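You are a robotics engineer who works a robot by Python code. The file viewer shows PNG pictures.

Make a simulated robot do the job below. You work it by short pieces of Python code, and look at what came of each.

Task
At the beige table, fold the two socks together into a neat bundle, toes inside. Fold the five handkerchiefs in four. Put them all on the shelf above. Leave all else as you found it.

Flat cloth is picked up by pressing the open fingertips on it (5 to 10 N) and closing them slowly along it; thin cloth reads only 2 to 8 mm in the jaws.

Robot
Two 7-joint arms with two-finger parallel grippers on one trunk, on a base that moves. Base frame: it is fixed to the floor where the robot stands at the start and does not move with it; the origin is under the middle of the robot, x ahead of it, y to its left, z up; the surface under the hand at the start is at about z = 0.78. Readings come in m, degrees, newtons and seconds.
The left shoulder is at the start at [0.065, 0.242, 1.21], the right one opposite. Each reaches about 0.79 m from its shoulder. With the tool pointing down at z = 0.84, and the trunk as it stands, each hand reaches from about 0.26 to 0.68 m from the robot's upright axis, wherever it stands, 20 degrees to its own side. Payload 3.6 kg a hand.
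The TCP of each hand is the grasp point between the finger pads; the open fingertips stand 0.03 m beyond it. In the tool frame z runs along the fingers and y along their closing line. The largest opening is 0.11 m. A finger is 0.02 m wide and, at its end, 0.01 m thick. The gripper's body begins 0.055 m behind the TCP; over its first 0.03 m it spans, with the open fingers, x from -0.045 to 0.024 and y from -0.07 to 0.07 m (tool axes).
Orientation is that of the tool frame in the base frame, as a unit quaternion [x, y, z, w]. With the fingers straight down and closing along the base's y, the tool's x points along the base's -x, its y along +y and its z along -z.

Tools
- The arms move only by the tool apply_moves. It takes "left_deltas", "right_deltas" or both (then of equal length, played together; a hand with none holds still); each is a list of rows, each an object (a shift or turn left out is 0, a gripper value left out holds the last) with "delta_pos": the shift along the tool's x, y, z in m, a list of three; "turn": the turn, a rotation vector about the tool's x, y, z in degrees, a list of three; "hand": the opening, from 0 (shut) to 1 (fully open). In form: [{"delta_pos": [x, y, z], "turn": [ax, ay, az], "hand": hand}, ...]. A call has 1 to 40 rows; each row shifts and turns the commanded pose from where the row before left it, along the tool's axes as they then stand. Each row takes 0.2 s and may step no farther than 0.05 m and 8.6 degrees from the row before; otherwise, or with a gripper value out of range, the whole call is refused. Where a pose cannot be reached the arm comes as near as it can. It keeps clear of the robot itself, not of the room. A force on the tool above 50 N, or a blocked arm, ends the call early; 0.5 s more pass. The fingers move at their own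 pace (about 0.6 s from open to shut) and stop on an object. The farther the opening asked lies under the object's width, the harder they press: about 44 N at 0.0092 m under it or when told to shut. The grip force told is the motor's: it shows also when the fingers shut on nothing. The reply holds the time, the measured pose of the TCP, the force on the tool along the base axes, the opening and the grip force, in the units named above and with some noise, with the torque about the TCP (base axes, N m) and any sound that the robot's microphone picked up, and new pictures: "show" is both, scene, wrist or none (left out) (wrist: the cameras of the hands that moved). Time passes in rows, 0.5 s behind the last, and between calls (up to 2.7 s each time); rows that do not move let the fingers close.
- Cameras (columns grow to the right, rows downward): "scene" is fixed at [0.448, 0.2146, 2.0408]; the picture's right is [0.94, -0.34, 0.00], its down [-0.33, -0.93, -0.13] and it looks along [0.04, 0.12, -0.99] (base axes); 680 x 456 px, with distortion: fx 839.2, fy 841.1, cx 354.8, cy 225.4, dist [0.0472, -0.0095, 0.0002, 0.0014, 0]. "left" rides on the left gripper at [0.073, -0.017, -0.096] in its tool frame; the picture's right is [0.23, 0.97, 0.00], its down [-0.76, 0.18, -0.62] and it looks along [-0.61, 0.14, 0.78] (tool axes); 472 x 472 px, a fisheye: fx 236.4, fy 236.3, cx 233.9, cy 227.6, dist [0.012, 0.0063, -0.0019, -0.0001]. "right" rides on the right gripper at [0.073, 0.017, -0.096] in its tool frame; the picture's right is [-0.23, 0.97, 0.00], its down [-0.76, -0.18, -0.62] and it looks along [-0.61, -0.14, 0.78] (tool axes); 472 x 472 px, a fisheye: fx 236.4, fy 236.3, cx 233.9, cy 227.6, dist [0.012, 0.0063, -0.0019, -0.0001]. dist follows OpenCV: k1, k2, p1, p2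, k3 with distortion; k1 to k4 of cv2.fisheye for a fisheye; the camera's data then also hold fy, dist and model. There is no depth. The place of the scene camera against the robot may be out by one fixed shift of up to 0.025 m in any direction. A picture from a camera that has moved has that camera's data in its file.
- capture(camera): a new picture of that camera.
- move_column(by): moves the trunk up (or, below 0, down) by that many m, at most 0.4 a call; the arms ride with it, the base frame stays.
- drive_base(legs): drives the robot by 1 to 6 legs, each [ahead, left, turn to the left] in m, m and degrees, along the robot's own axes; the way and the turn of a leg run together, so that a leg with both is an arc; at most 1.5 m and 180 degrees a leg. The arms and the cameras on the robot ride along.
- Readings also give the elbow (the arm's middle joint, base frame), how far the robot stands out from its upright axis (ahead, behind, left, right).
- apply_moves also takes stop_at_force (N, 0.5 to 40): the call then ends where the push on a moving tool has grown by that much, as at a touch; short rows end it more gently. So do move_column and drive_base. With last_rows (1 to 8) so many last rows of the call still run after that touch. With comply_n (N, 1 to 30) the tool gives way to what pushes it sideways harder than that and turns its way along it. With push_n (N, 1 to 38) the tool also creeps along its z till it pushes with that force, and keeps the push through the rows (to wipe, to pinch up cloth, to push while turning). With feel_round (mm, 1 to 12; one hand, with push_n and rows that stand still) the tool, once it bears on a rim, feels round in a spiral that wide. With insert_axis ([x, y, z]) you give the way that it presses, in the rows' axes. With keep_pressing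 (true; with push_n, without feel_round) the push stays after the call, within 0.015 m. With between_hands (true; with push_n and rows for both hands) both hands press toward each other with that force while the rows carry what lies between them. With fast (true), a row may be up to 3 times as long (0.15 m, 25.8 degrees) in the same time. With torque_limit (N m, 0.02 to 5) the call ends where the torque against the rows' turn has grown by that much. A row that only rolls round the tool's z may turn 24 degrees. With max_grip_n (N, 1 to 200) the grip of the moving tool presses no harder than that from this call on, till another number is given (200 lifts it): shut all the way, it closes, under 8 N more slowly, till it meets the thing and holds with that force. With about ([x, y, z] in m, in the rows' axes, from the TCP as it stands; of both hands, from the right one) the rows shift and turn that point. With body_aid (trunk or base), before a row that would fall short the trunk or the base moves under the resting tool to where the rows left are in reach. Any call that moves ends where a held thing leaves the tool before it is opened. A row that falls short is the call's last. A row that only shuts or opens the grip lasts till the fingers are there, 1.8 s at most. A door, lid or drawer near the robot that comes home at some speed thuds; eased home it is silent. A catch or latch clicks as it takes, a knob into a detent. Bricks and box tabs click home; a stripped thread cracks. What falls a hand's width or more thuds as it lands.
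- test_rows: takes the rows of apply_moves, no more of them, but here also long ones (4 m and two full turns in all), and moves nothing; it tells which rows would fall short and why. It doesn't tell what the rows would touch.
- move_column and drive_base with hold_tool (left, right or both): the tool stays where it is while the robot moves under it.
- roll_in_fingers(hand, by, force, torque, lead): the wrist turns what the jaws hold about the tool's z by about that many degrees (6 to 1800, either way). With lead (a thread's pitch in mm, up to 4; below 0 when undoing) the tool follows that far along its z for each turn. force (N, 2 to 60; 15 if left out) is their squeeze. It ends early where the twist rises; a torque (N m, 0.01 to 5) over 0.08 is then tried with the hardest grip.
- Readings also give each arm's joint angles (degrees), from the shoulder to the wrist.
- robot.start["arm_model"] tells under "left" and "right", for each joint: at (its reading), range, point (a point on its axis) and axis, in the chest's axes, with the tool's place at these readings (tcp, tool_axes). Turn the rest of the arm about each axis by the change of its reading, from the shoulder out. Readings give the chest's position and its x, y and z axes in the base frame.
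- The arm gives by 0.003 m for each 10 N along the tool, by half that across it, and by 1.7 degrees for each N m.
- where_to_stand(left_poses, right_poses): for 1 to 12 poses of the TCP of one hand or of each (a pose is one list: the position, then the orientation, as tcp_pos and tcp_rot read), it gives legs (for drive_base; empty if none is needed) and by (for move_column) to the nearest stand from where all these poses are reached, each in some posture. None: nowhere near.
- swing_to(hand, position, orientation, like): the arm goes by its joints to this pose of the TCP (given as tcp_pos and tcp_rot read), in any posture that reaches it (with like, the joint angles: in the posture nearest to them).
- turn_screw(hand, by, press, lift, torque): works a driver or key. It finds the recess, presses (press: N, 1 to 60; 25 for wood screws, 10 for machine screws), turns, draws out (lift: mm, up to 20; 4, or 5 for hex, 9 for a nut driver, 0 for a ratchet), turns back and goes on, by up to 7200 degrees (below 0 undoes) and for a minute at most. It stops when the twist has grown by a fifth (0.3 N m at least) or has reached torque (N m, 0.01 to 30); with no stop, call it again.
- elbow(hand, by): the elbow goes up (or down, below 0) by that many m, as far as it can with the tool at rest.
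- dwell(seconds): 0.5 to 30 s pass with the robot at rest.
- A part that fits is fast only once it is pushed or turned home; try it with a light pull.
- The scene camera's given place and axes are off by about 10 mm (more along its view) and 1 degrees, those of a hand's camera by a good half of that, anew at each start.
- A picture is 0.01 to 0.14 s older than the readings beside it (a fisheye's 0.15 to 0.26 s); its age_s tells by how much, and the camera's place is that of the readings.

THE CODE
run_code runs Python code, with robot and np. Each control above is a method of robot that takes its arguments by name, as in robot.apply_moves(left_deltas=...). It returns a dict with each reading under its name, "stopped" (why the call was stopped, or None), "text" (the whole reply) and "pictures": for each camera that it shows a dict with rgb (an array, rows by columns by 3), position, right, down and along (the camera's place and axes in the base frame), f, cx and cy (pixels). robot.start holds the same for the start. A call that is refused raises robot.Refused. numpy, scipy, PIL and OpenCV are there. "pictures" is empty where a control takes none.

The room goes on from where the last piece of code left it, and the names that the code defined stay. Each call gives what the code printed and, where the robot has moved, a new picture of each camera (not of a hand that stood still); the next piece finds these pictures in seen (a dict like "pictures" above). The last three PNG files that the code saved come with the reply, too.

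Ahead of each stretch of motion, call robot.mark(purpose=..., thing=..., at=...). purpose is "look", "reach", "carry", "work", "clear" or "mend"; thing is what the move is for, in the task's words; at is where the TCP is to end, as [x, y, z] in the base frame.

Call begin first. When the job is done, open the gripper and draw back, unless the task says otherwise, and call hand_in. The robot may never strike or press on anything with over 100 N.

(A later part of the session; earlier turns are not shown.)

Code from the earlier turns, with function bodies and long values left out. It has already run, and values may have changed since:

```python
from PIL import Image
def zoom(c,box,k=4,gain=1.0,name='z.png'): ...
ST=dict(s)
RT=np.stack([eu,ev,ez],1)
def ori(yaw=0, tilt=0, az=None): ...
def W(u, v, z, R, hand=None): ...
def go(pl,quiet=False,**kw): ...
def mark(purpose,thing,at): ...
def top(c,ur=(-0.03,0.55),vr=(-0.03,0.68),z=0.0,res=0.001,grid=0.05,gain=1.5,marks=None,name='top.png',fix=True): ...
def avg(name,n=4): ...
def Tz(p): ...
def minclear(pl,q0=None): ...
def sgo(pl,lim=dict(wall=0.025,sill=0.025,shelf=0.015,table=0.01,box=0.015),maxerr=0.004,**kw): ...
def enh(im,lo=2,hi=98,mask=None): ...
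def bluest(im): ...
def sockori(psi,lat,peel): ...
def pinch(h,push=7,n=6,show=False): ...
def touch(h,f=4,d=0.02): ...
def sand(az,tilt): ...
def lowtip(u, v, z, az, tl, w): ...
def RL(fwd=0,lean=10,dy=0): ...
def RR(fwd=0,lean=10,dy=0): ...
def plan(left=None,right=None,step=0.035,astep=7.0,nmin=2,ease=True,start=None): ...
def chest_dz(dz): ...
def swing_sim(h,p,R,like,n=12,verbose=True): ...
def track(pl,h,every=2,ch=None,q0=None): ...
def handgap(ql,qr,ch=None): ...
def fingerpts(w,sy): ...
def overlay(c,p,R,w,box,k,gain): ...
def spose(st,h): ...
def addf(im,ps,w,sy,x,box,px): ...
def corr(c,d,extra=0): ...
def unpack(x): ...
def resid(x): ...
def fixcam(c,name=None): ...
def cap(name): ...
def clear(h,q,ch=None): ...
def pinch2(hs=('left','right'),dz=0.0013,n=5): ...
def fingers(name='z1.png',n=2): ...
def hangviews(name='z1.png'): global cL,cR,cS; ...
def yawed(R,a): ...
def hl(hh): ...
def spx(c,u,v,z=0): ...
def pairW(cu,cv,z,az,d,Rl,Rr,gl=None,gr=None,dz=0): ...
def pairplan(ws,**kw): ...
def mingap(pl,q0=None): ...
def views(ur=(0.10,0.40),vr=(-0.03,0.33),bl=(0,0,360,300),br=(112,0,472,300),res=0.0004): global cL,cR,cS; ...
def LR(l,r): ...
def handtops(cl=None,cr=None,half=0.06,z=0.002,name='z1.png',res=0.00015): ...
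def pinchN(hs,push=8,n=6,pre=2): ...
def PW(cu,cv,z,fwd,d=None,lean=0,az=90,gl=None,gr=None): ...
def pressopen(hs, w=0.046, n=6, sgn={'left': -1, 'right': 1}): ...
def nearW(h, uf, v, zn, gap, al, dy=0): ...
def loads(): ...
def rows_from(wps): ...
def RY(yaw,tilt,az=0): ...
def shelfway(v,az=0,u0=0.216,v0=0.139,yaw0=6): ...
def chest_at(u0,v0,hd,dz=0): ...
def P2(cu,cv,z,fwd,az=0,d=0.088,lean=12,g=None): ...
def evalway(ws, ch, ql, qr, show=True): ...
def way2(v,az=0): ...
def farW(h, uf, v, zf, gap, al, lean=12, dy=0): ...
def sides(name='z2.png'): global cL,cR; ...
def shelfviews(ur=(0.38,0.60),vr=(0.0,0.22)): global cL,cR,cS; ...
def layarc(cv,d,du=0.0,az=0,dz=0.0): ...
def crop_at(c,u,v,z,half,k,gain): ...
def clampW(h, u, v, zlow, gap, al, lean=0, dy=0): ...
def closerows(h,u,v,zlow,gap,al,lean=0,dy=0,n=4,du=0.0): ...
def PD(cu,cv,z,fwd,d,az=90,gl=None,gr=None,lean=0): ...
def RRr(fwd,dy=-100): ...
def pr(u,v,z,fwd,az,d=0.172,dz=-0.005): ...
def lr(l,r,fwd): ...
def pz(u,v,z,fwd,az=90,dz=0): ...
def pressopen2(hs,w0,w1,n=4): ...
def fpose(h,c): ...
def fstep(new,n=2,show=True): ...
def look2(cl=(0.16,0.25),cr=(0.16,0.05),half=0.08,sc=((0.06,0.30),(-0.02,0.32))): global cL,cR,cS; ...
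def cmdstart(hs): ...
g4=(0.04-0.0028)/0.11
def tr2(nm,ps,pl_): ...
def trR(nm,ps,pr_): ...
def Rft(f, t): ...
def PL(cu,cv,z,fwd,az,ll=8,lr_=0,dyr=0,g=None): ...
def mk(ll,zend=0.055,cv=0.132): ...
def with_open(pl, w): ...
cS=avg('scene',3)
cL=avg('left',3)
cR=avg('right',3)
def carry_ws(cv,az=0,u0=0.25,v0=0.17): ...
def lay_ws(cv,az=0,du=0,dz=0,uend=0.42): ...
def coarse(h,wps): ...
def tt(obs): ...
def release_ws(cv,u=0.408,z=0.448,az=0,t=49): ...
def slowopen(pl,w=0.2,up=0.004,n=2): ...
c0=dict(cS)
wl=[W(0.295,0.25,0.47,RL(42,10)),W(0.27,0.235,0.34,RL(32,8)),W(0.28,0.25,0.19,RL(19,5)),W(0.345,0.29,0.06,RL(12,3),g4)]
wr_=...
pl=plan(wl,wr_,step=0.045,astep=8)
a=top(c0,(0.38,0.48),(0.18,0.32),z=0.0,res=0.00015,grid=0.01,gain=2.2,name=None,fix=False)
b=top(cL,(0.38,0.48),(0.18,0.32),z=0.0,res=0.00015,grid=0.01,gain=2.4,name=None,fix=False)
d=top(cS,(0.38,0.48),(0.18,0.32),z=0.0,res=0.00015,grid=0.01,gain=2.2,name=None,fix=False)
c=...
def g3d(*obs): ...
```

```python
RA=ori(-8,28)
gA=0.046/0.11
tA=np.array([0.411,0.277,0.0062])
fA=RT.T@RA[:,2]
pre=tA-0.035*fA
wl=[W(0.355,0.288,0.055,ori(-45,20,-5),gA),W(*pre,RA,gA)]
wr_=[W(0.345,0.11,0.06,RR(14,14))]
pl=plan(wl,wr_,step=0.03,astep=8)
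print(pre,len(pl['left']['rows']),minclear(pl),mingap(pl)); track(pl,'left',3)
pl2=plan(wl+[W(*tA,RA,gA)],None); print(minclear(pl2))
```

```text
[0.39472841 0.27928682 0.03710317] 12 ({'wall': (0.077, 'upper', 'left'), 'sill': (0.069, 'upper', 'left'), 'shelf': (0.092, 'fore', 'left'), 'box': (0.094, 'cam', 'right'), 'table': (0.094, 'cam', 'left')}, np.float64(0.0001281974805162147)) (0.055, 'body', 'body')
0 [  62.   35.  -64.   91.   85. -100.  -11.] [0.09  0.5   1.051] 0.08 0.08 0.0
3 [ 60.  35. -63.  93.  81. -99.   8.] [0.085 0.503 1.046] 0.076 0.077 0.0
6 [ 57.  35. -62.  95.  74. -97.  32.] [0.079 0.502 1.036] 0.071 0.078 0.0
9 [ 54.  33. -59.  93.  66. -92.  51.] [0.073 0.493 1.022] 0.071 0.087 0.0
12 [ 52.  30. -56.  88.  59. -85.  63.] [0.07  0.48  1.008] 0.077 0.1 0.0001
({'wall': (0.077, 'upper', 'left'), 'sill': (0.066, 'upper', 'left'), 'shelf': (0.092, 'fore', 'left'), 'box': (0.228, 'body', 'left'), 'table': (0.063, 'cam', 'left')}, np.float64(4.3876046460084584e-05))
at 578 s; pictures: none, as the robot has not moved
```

```python
mark('reach','green handkerchief',wl[-1][0])
r=sgo(pl)
cL=avg('left',3); cR=avg('right',3); cap('scene'); cS=avg('scene',2)
Image.fromarray(np.hstack([zoom(cL,(140,80,360,300),4.2,2.2,None),zoom(cR,(60,80,280,300),4.2,1.7,None)])).save('z2.png')
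b=top(cL,(0.37,0.49),(0.18,0.32),z=0.0,res=0.00015,grid=0.01,gain=2.4,name=None,fix=False)
c=top(cR,(0.37,0.49),(0.18,0.32),z=0.0,res=0.00015,grid=0.01,gain=1.8,name=None,fix=False)
Image.fromarray(np.hstack([b,c])).save('y1.png')
for c in (cS,cL,cR): print(Tz(c['position']).round(3))
```

```text
| left joints allow a turn about the tool's z of: [250.0, -150.0]
  | right joints allow a turn about the tool's z of: [200.0, -170.0]
  | stops so far: 1
left tip [0.3951 0.2787 0.037 ] w 0.0456 F [-0.4, -0.6, -0.2] elbowT [0.071 0.479 1.008] q [51, 30, -55, 88, 59, -86, 63]
right tip [0.345  0.1096 0.0603] w 0.0359 F [-0.1, 0.1, 0.3] elbowT [ 0.122 -0.178  1.027] q [62, 12, -65, 80, 76, -93, -5]
[0.093 0.255 1.247]
[0.275 0.281 0.12 ]
[0.307 0.008 0.158]
at 581 s; pictures: scene, right, left, z2.png, y1.png
```

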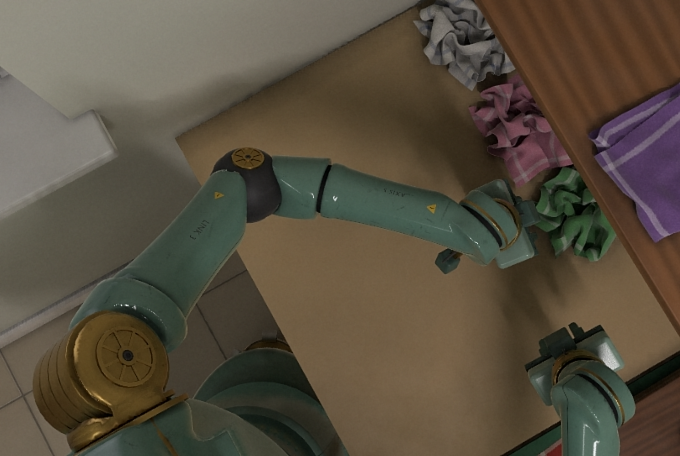

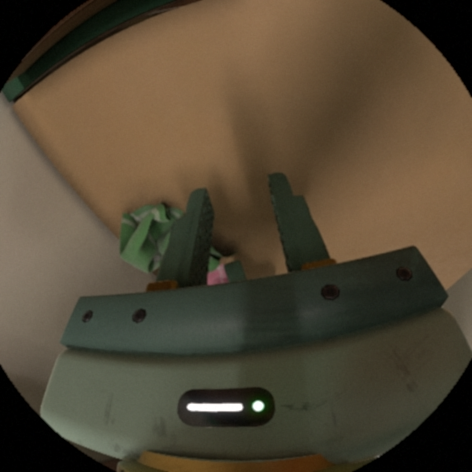

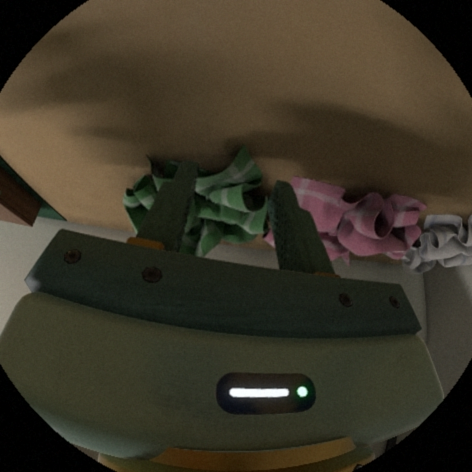

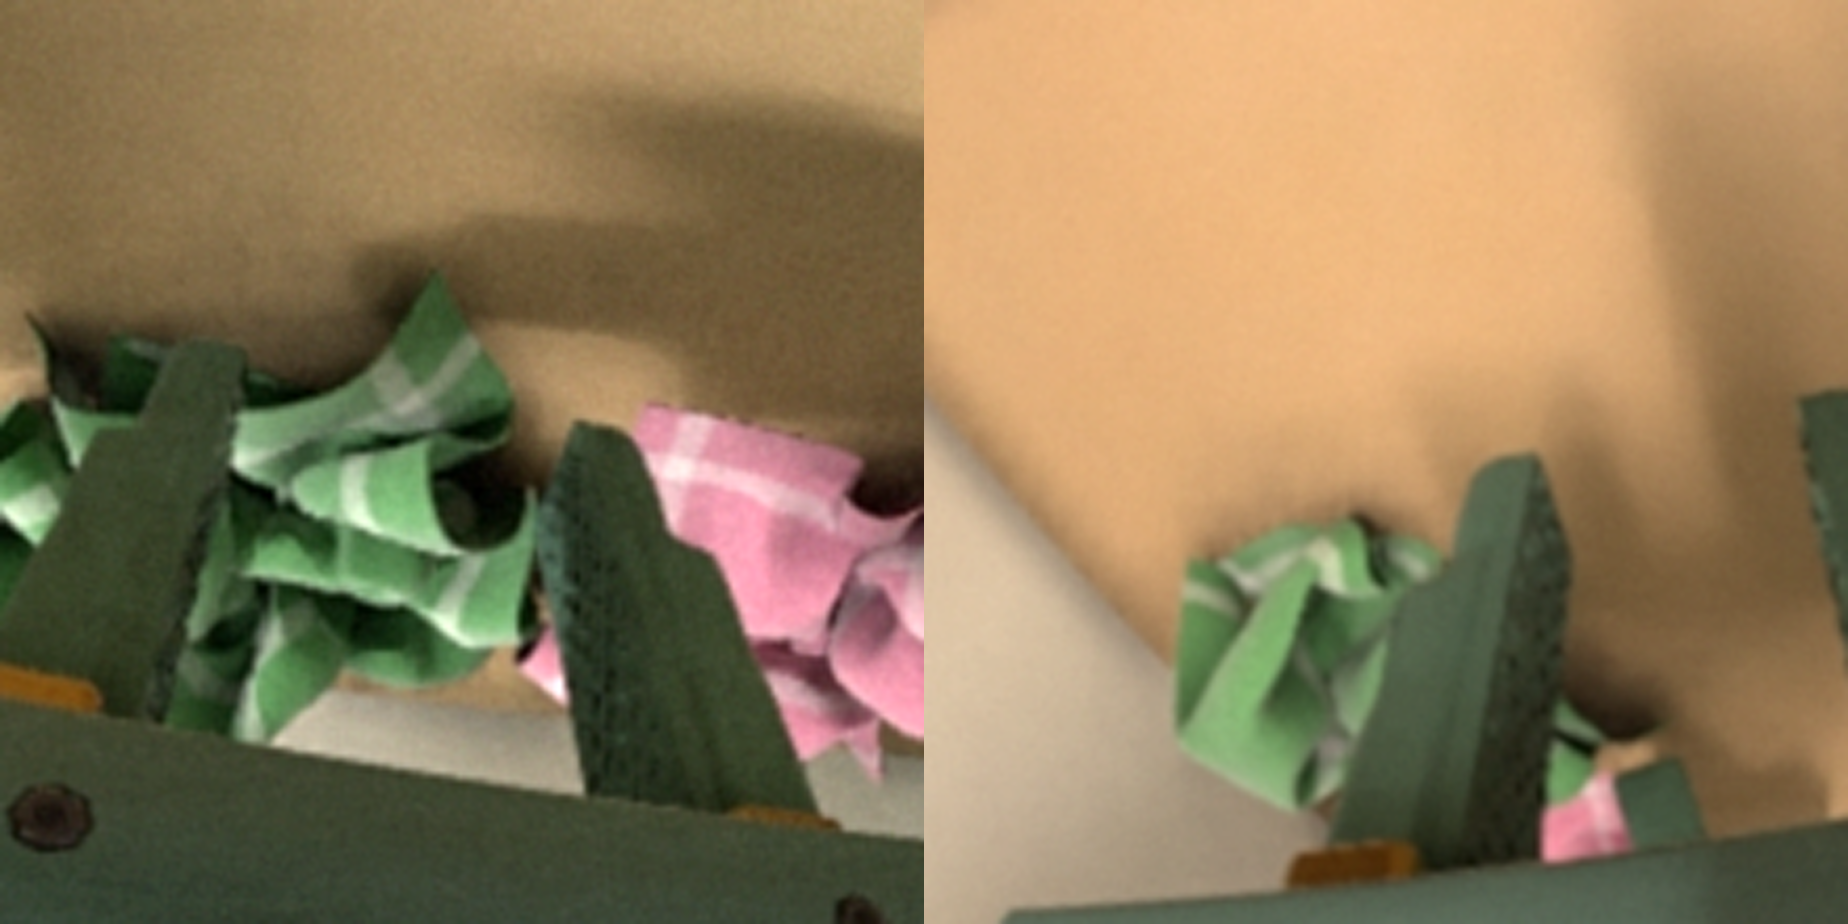

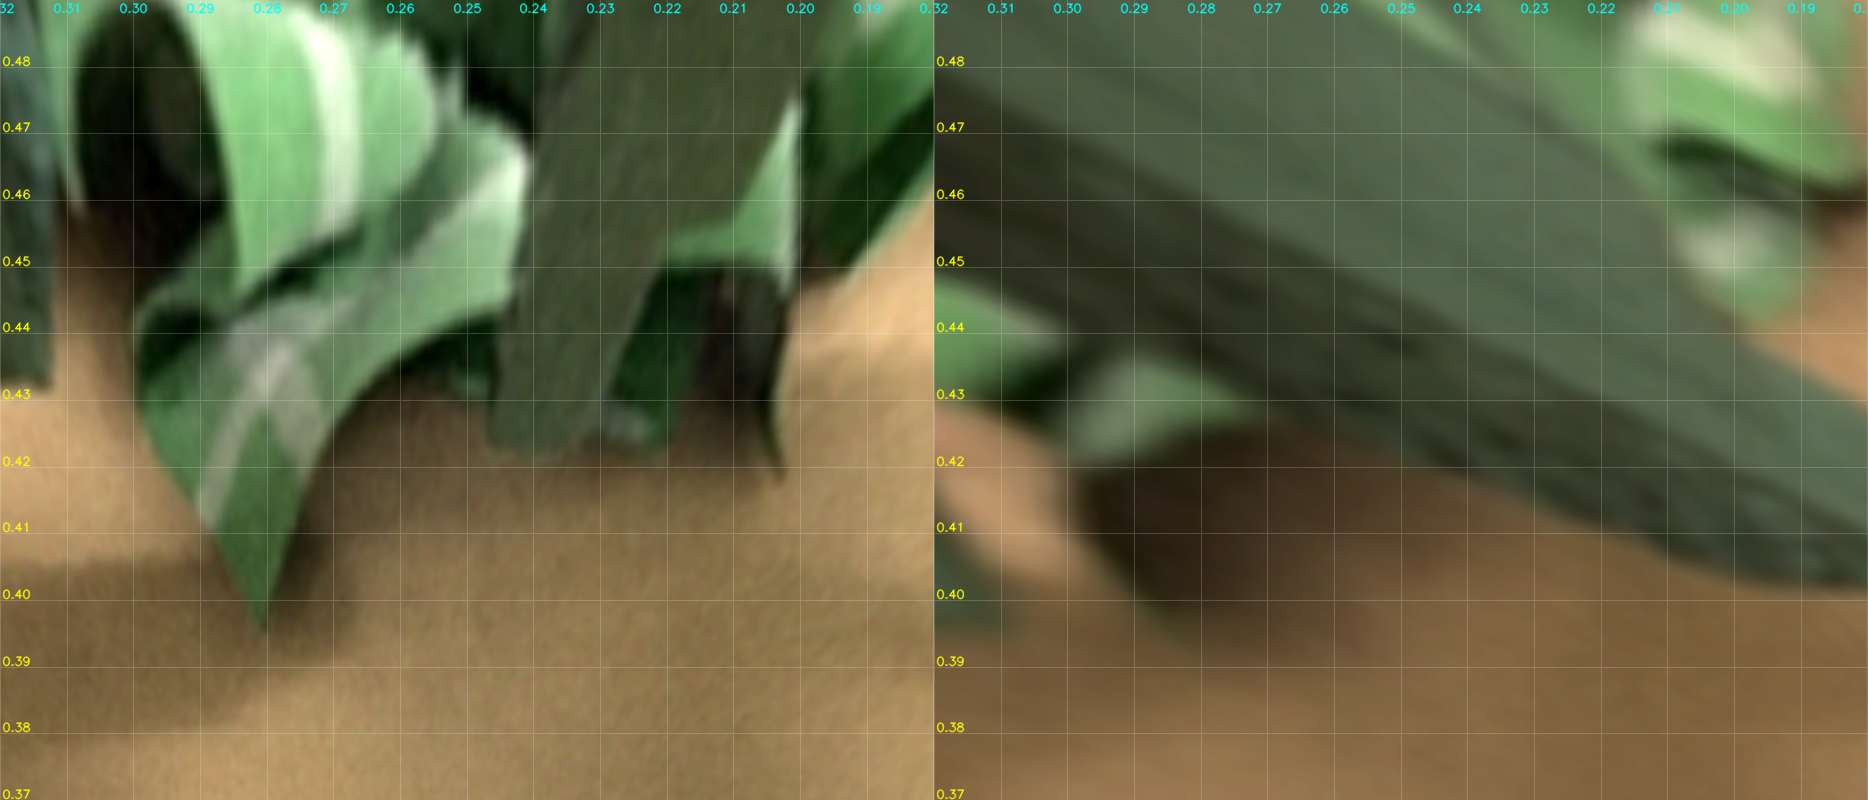

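```python
tA=np.array([0.4125,0.278,0.0062])
pl=plan([W(*tA,RA,gA)],None,step=0.015)
pl['left']['rows']+=[{'hand':float(gA*(1-(i+1)/5))} for i in range(5)]
pl['left']['g'][-1]=0
mark('reach','green handkerchief',W(*tA,RA)[0])
r=go(pl)
cL=avg('left',3); cR=avg('right',3); cap('scene'); cS=avg('scene',2)
Image.fromarray(np.hstack([zoom(cL,(140,80,360,300),4.2,2.2,None),zoom(cR,(100,140,320,360),4.2,1.7,None)])).save('z2.png')
print(ST['left_grasp_force'])
```

```text
| left joints allow a turn about the tool's z of: [250.0, -160.0]
  | stops so far: 1
left tip [0.4124 0.2782 0.0066] w 0.0018 F [-0.5, -0.3, 0.1] elbowT [0.075 0.462 1.002] q [51, 27, -56, 79, 55, -78, 58]
right tip [0.3452 0.1097 0.0602] w 0.0359 F [-0.3, 0.0, 0.6] elbowT [ 0.122 -0.178  1.027] q [62, 12, -65, 80, 76, -93, -5]
32.9
at 584 s; pictures: scene, left, z2.png
```

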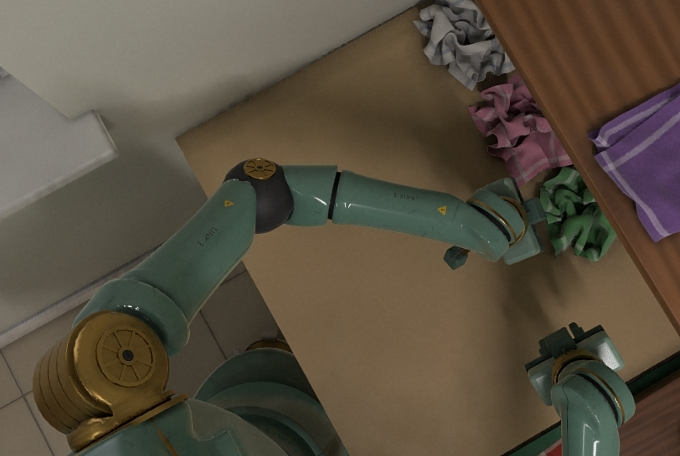

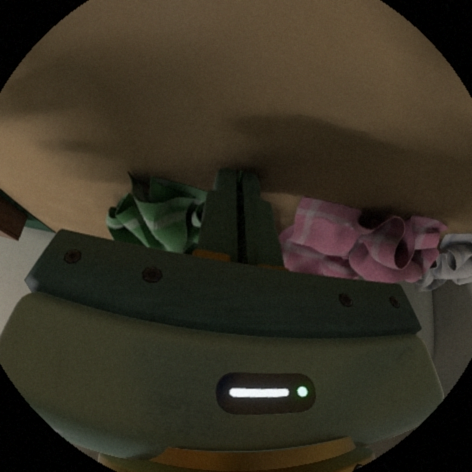

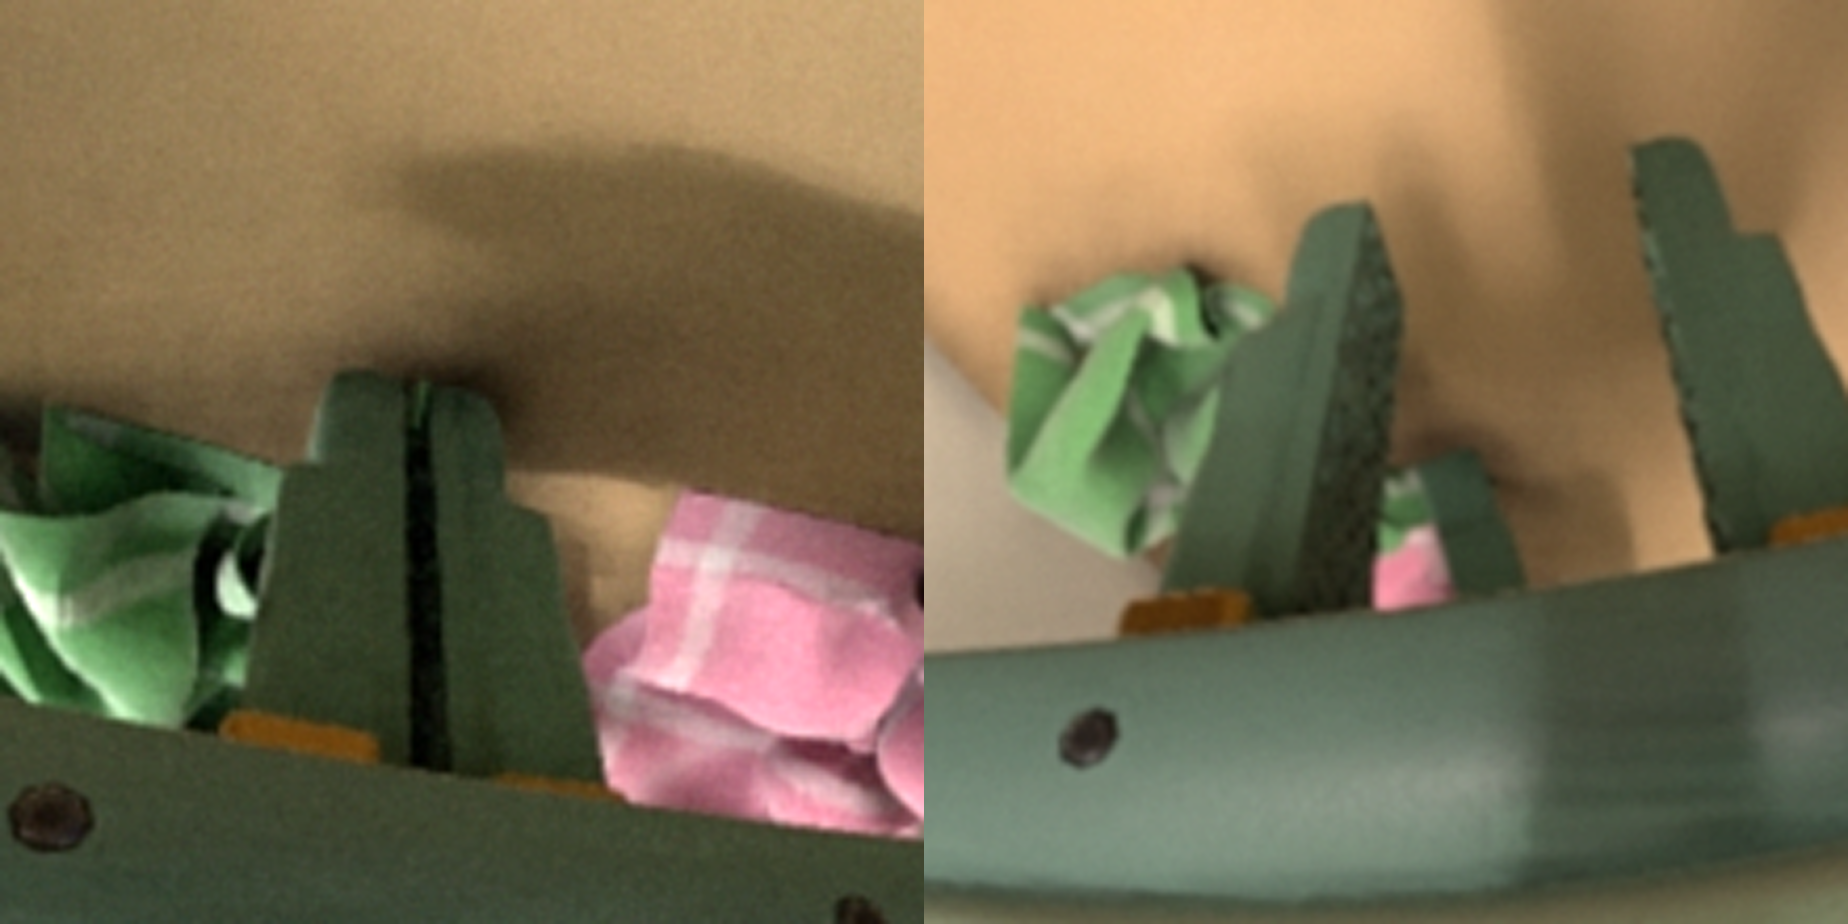

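```python
wl=[W(0.385,0.274,0.009,ori(-15,27)),W(0.33,0.262,0.010,ori(-45,25)),W(0.29,0.255,0.010,ori(-68,25))]
RB0=ori(40,25)
wr_=[W(0.32,0.10,0.065,ori(75,18,60)),W(0.285,0.10,0.07,ori(55,22,48)),W(0.265,0.11,0.07,RB0,g4)]
pl=plan(wl,wr_,step=0.018,astep=6)
print(len(pl['left']['rows']),minclear(pl),mingap(pl)); track(pl,'left',4); track(pl,'right',4)
```

```text
14 ({'wall': (0.049, 'upper', 'left'), 'sill': (0.021, 'upper', 'left'), 'shelf': (0.097, 'fore', 'right'), 'box': (0.093, 'cam', 'right'), 'table': (0.063, 'cam', 'left')}, np.float64(0.0001124256209722896)) (0.079, 'body', 'body')
0 [ 51.  27. -56.  79.  55. -78.  58.] [0.075 0.461 1.002] 0.09 0.119 0.0
4 [ 50.  31. -57.  86.  59. -79.  53.] [0.063 0.481 1.002] 0.071 0.099 0.0
8 [ 49.  37. -59.  93.  70. -75.  30.] [0.049 0.51  1.011] 0.041 0.07 0.0
12 [ 49.  41. -61.  96.  83. -75.   4.] [0.041 0.528 1.02 ] 0.024 0.052 0.0
0 [ 62.  12. -65.  80.  76. -93.  -6.] [ 0.123 -0.177  1.027] 0.538 0.52 0.0
4 [ 60.  14. -63.  85.  83. -98.  14.] [ 0.117 -0.192  1.023] 0.529 0.516 0.0001
8 [ 57.  18. -64.  97.  77. -99.  36.] [ 0.103 -0.21   1.009] 0.509 0.505 0.0
12 [  53.   18.  -65.  104.   70. -101.   56.] [ 0.088 -0.214  0.993] 0.49 0.492 0.0
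at 584 s; pictures: none, as the robot has not moved
```

```python
wl=[W(0.385,0.271,0.009,ori(-14,27)),W(0.33,0.248,0.010,ori(-42,24)),W(0.29,0.228,0.010,ori(-66,22))]
wr_=[W(0.315,0.09,0.065,ori(75,18,60)),W(0.275,0.08,0.07,ori(55,22,48)),W(0.25,0.08,0.07,RB0,g4)]
pl=plan(wl,wr_,step=0.018,astep=6)
print(len(pl['left']['rows']),minclear(pl),mingap(pl))
mark('work','green handkerchief',wl[-1][0])
r=sgo(pl)
look2(cl=(0.33,0.19),cr=(0.33,0.17),half=0.08,sc=((0.22,0.44),(0.06,0.32)))
Image.fromarray(np.hstack([zoom(cL,(140,80,360,300),4.2,2.2,None),zoom(cR,(100,80,320,300),4.2,1.7,None)])).save('z2.png')
```

```text
14 ({'wall': (0.07, 'upper', 'left'), 'sill': (0.044, 'upper', 'left'), 'shelf': (0.099, 'fore', 'right'), 'box': (0.079, 'finger', 'right'), 'table': (0.063, 'cam', 'left')}, np.float64(0.0002096259643260888)) (0.076, 'body', 'body')
  | left joints allow a turn about the tool's z of: [180.0, -170.0]
  | right joints allow a turn about the tool's z of: [130.0, -250.0]
  | stops so far: 1
left tip [0.2897 0.2288 0.0101] w 0.0018 F [-0.3, -0.6, -0.5] elbowT [0.054 0.509 1.016] q [51, 37, -63, 96, 83, -81, 6]
right tip [0.2497 0.0801 0.0695] w 0.0359 F [0.0, 0.0, 0.3] elbowT [ 0.069 -0.239  0.985] q [49, 23, -64, 112, 68, -103, 63]
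at 587 s; pictures: scene, right, left, z1.png, top.png, z2.png
```

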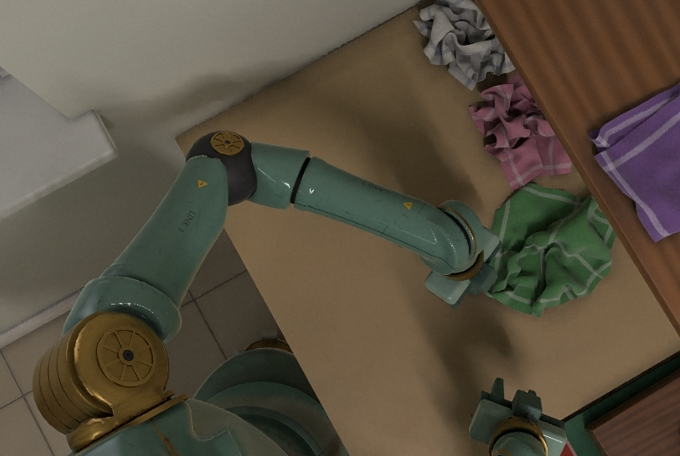

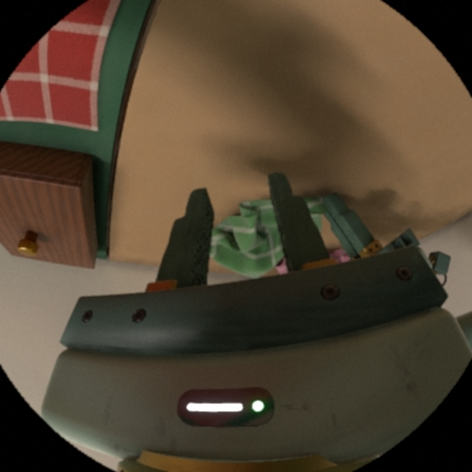

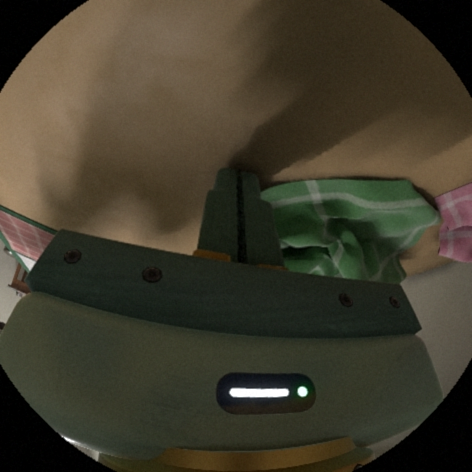

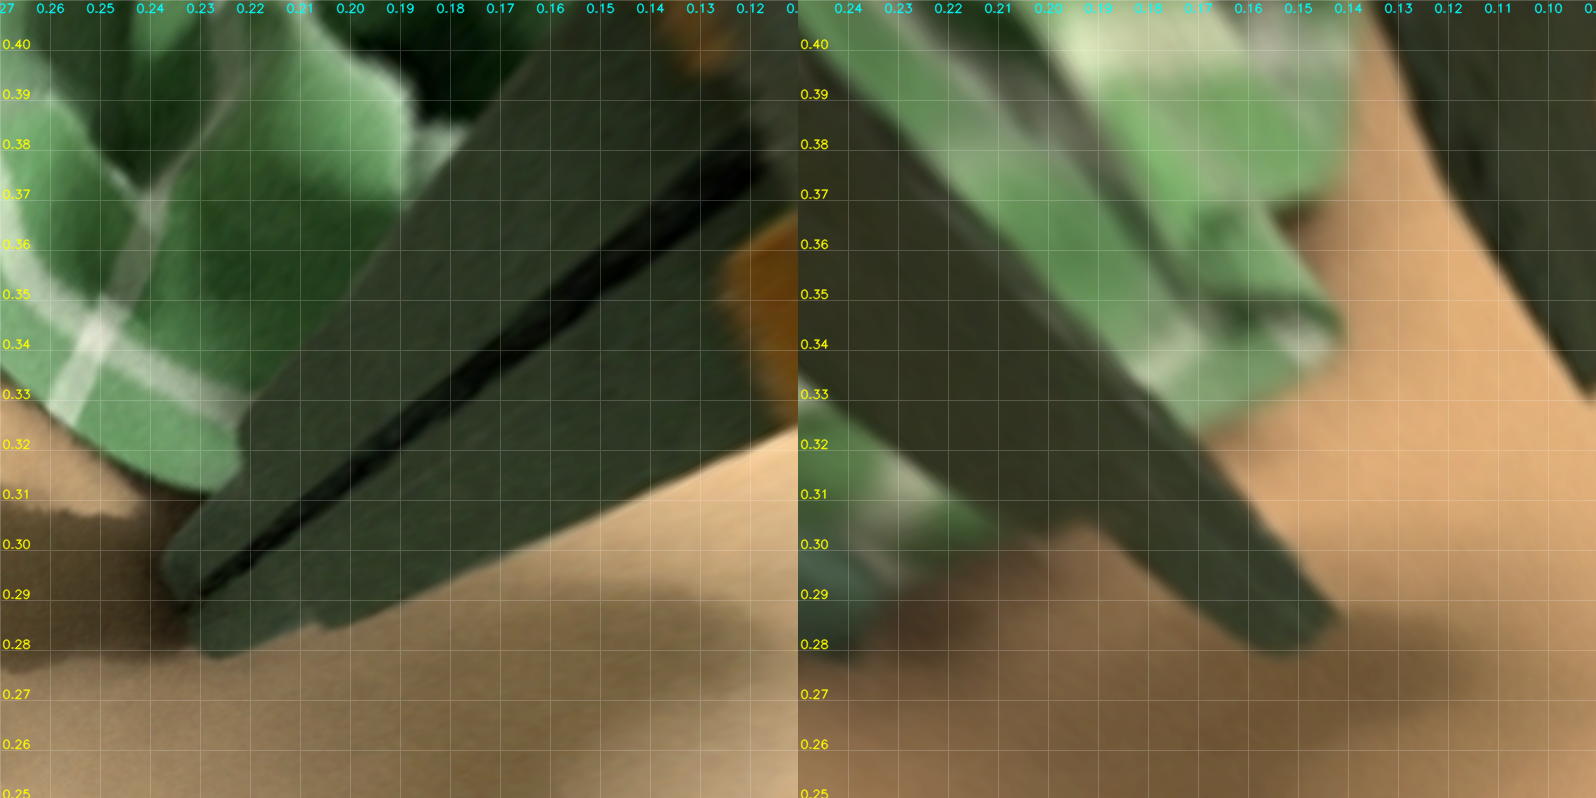

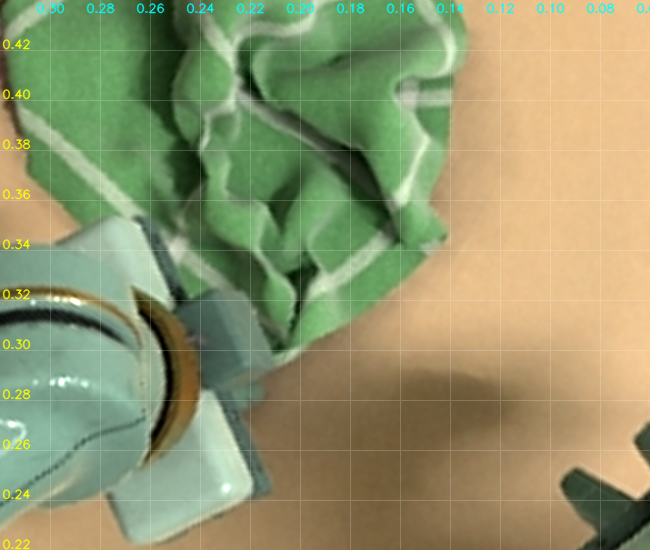

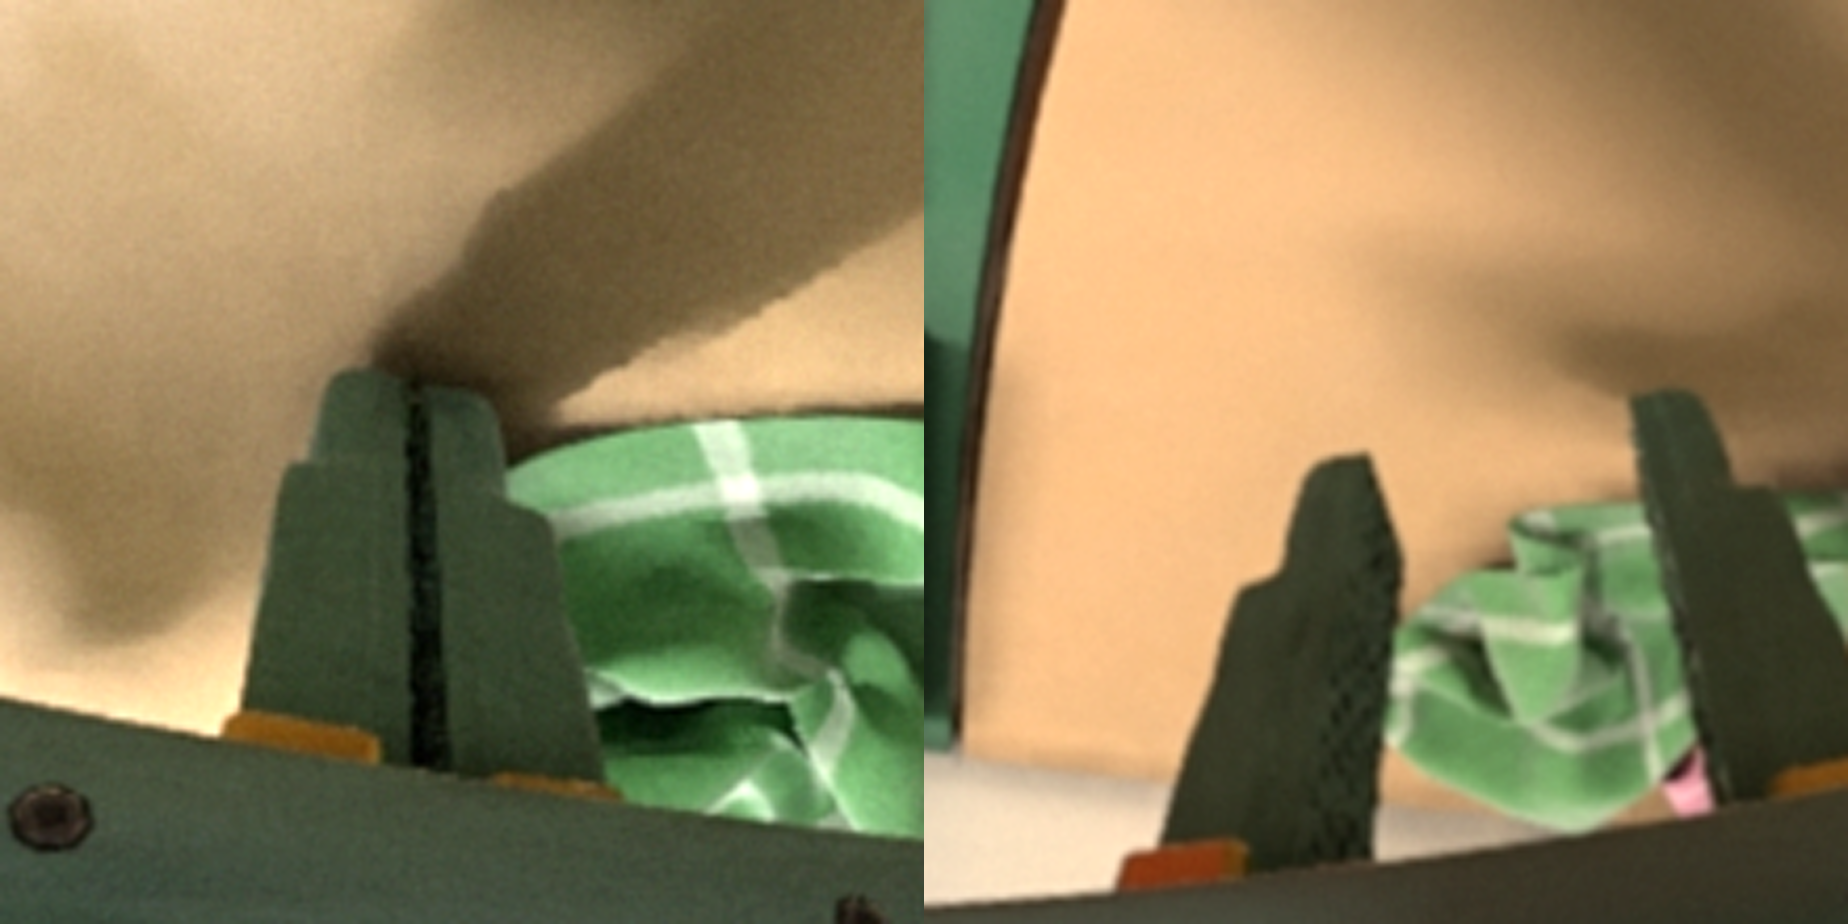

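```python
cS=avg('scene',5)
top(cS,(0.26,0.52),(0.10,0.36),z=0.005,res=0.00022,grid=0.02,gain=2.2,name='y1.png',fix=False)
cR=avg('right',5)
zoom(cR,(200,170,340,290),9,1.8,'z2.png')
```

```text
at 587 s; pictures: y1.png, z2.png
```

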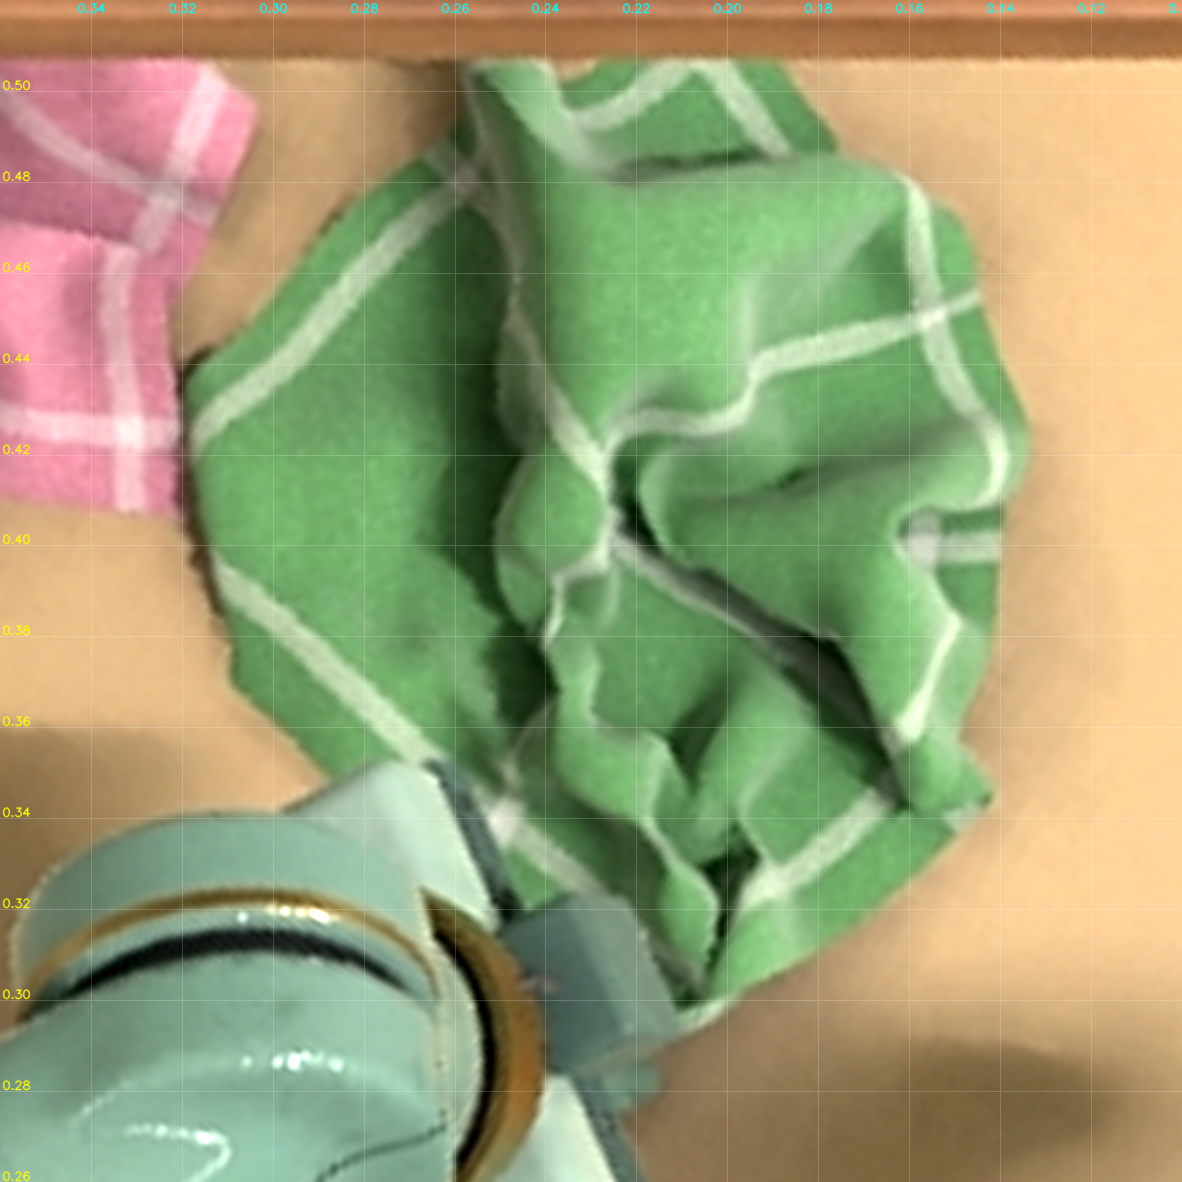

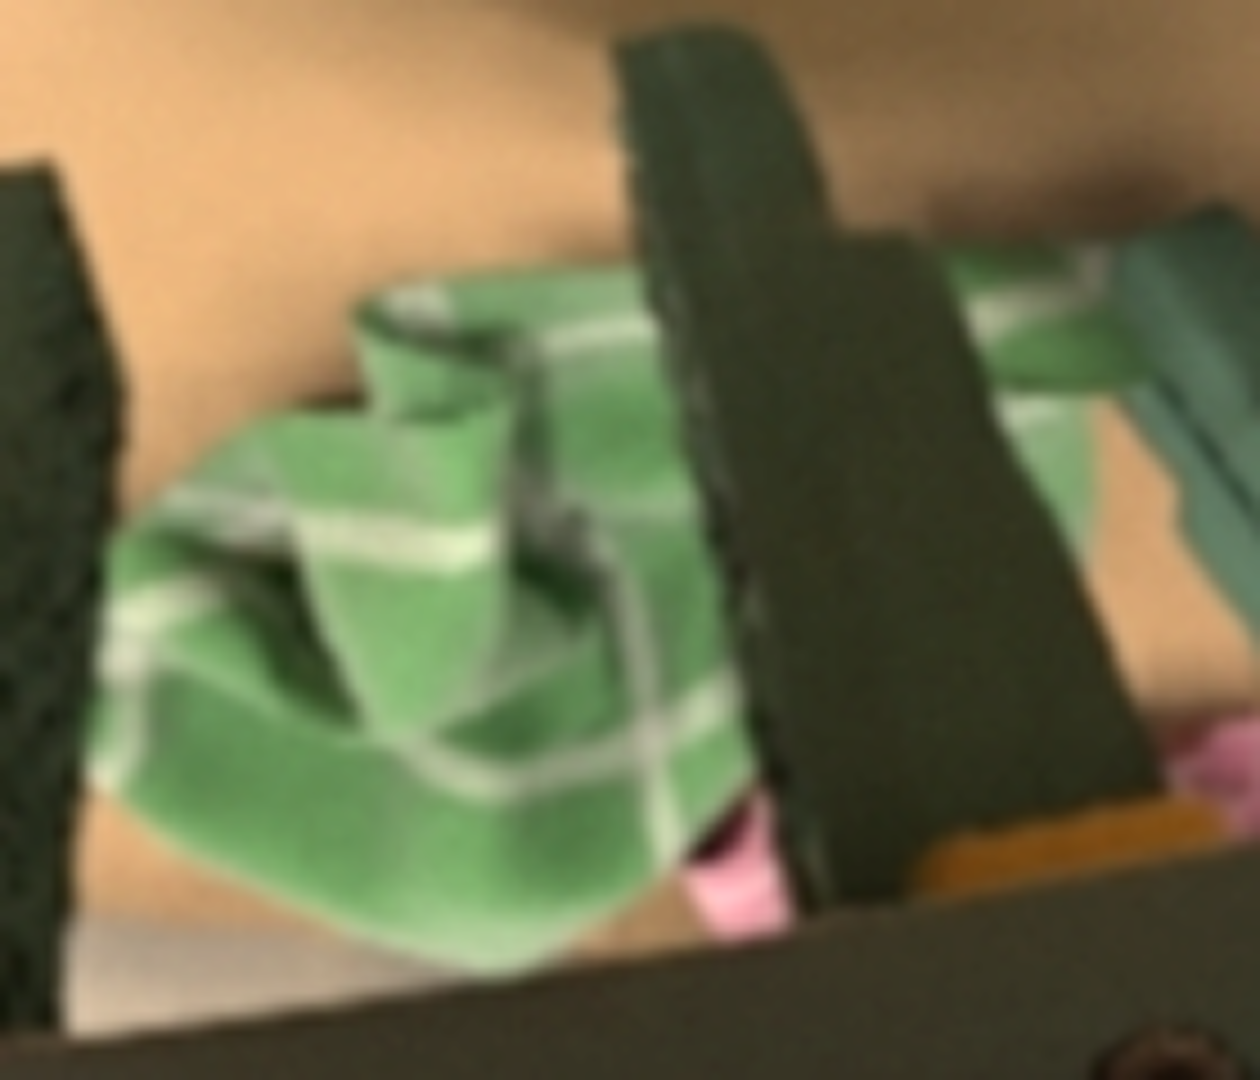

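```python
for end in [(0.20,0.26,ori(-60,0)),(0.20,0.26,ori(-45,-8,-60)),(0.19,0.245,ori(-50,0))]:
    wl=[W(end[0],end[1],0.010,end[2])]
    pl=plan(wl,None,step=0.018,astep=6)
    print(minclear(pl),mingap(pl))
```

```text
({'wall': (0.064, 'upper', 'left'), 'sill': (0.045, 'upper', 'left'), 'shelf': (0.165, 'fore', 'left'), 'box': (0.237, 'body', 'left'), 'table': (0.081, 'body', 'left')}, np.float64(4.828473957121795e-06)) (0.06, 'body', 'body')
({'wall': (0.071, 'upper', 'left'), 'sill': (0.047, 'upper', 'left'), 'shelf': (0.165, 'fore', 'left'), 'box': (0.229, 'body', 'left'), 'table': (0.081, 'body', 'left')}, np.float64(1.1097609139352034e-05)) (0.038, 'body', 'body')
({'wall': (0.068, 'upper', 'left'), 'sill': (0.045, 'upper', 'left'), 'shelf': (0.165, 'fore', 'left'), 'box': (0.237, 'body', 'left'), 'table': (0.081, 'body', 'left')}, np.float64(5.312587918898644e-06)) (0.044, 'body', 'body')
at 587 s; pictures: none, as the robot has not moved
```

```python
wl=[W(0.24,0.248,0.010,ori(-68,12)),W(0.19,0.265,0.010,ori(-70,2))]
wr_=[W(0.26,0.08,0.07,ori(70,18,55)),W(0.275,0.085,0.07,ori(100,10,80),g4)]
pl=plan(wl,wr_,step=0.018,astep=6)
print(len(pl['left']['rows']),minclear(pl),mingap(pl))
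mark('work','green handkerchief',wl[-1][0])
r=sgo(pl)
cap('scene');cS=avg('scene',4); cR=avg('right',4); cL=avg('left',2)
top(cS,(0.18,0.48),(0.08,0.38),z=0.005,res=0.00028,grid=0.02,gain=2.2,name='y1.png',fix=False)
zoom(cR,(120,120,340,300),6,1.8,'z2.png')
```

```text
12 ({'wall': (0.052, 'upper', 'left'), 'sill': (0.034, 'upper', 'left'), 'shelf': (0.1, 'fore', 'right'), 'box': (0.086, 'finger', 'right'), 'table': (0.081, 'body', 'left')}, np.float64(0.00016201530181625)) (0.075, 'body', 'body')
  | left joints allow a turn about the tool's z of: [200.0, -140.0]
  | right joints allow a turn about the tool's z of: [170.0, -170.0]
  | stops so far: 1
left tip [0.1905 0.2646 0.0095] w 0.0018 F [0.0, -0.4, 0.3] elbowT [0.053 0.529 1.033] q [55, 41, -74, 113, 88, -104, 30]
right tip [0.2744 0.0853 0.0697] w 0.0359 F [0.2, -0.2, 0.7] elbowT [ 0.123 -0.202  1.035] q [63, 16, -68, 90, 94, -109, 0]
at 590 s; pictures: scene, right, left, y1.png, z2.png
```

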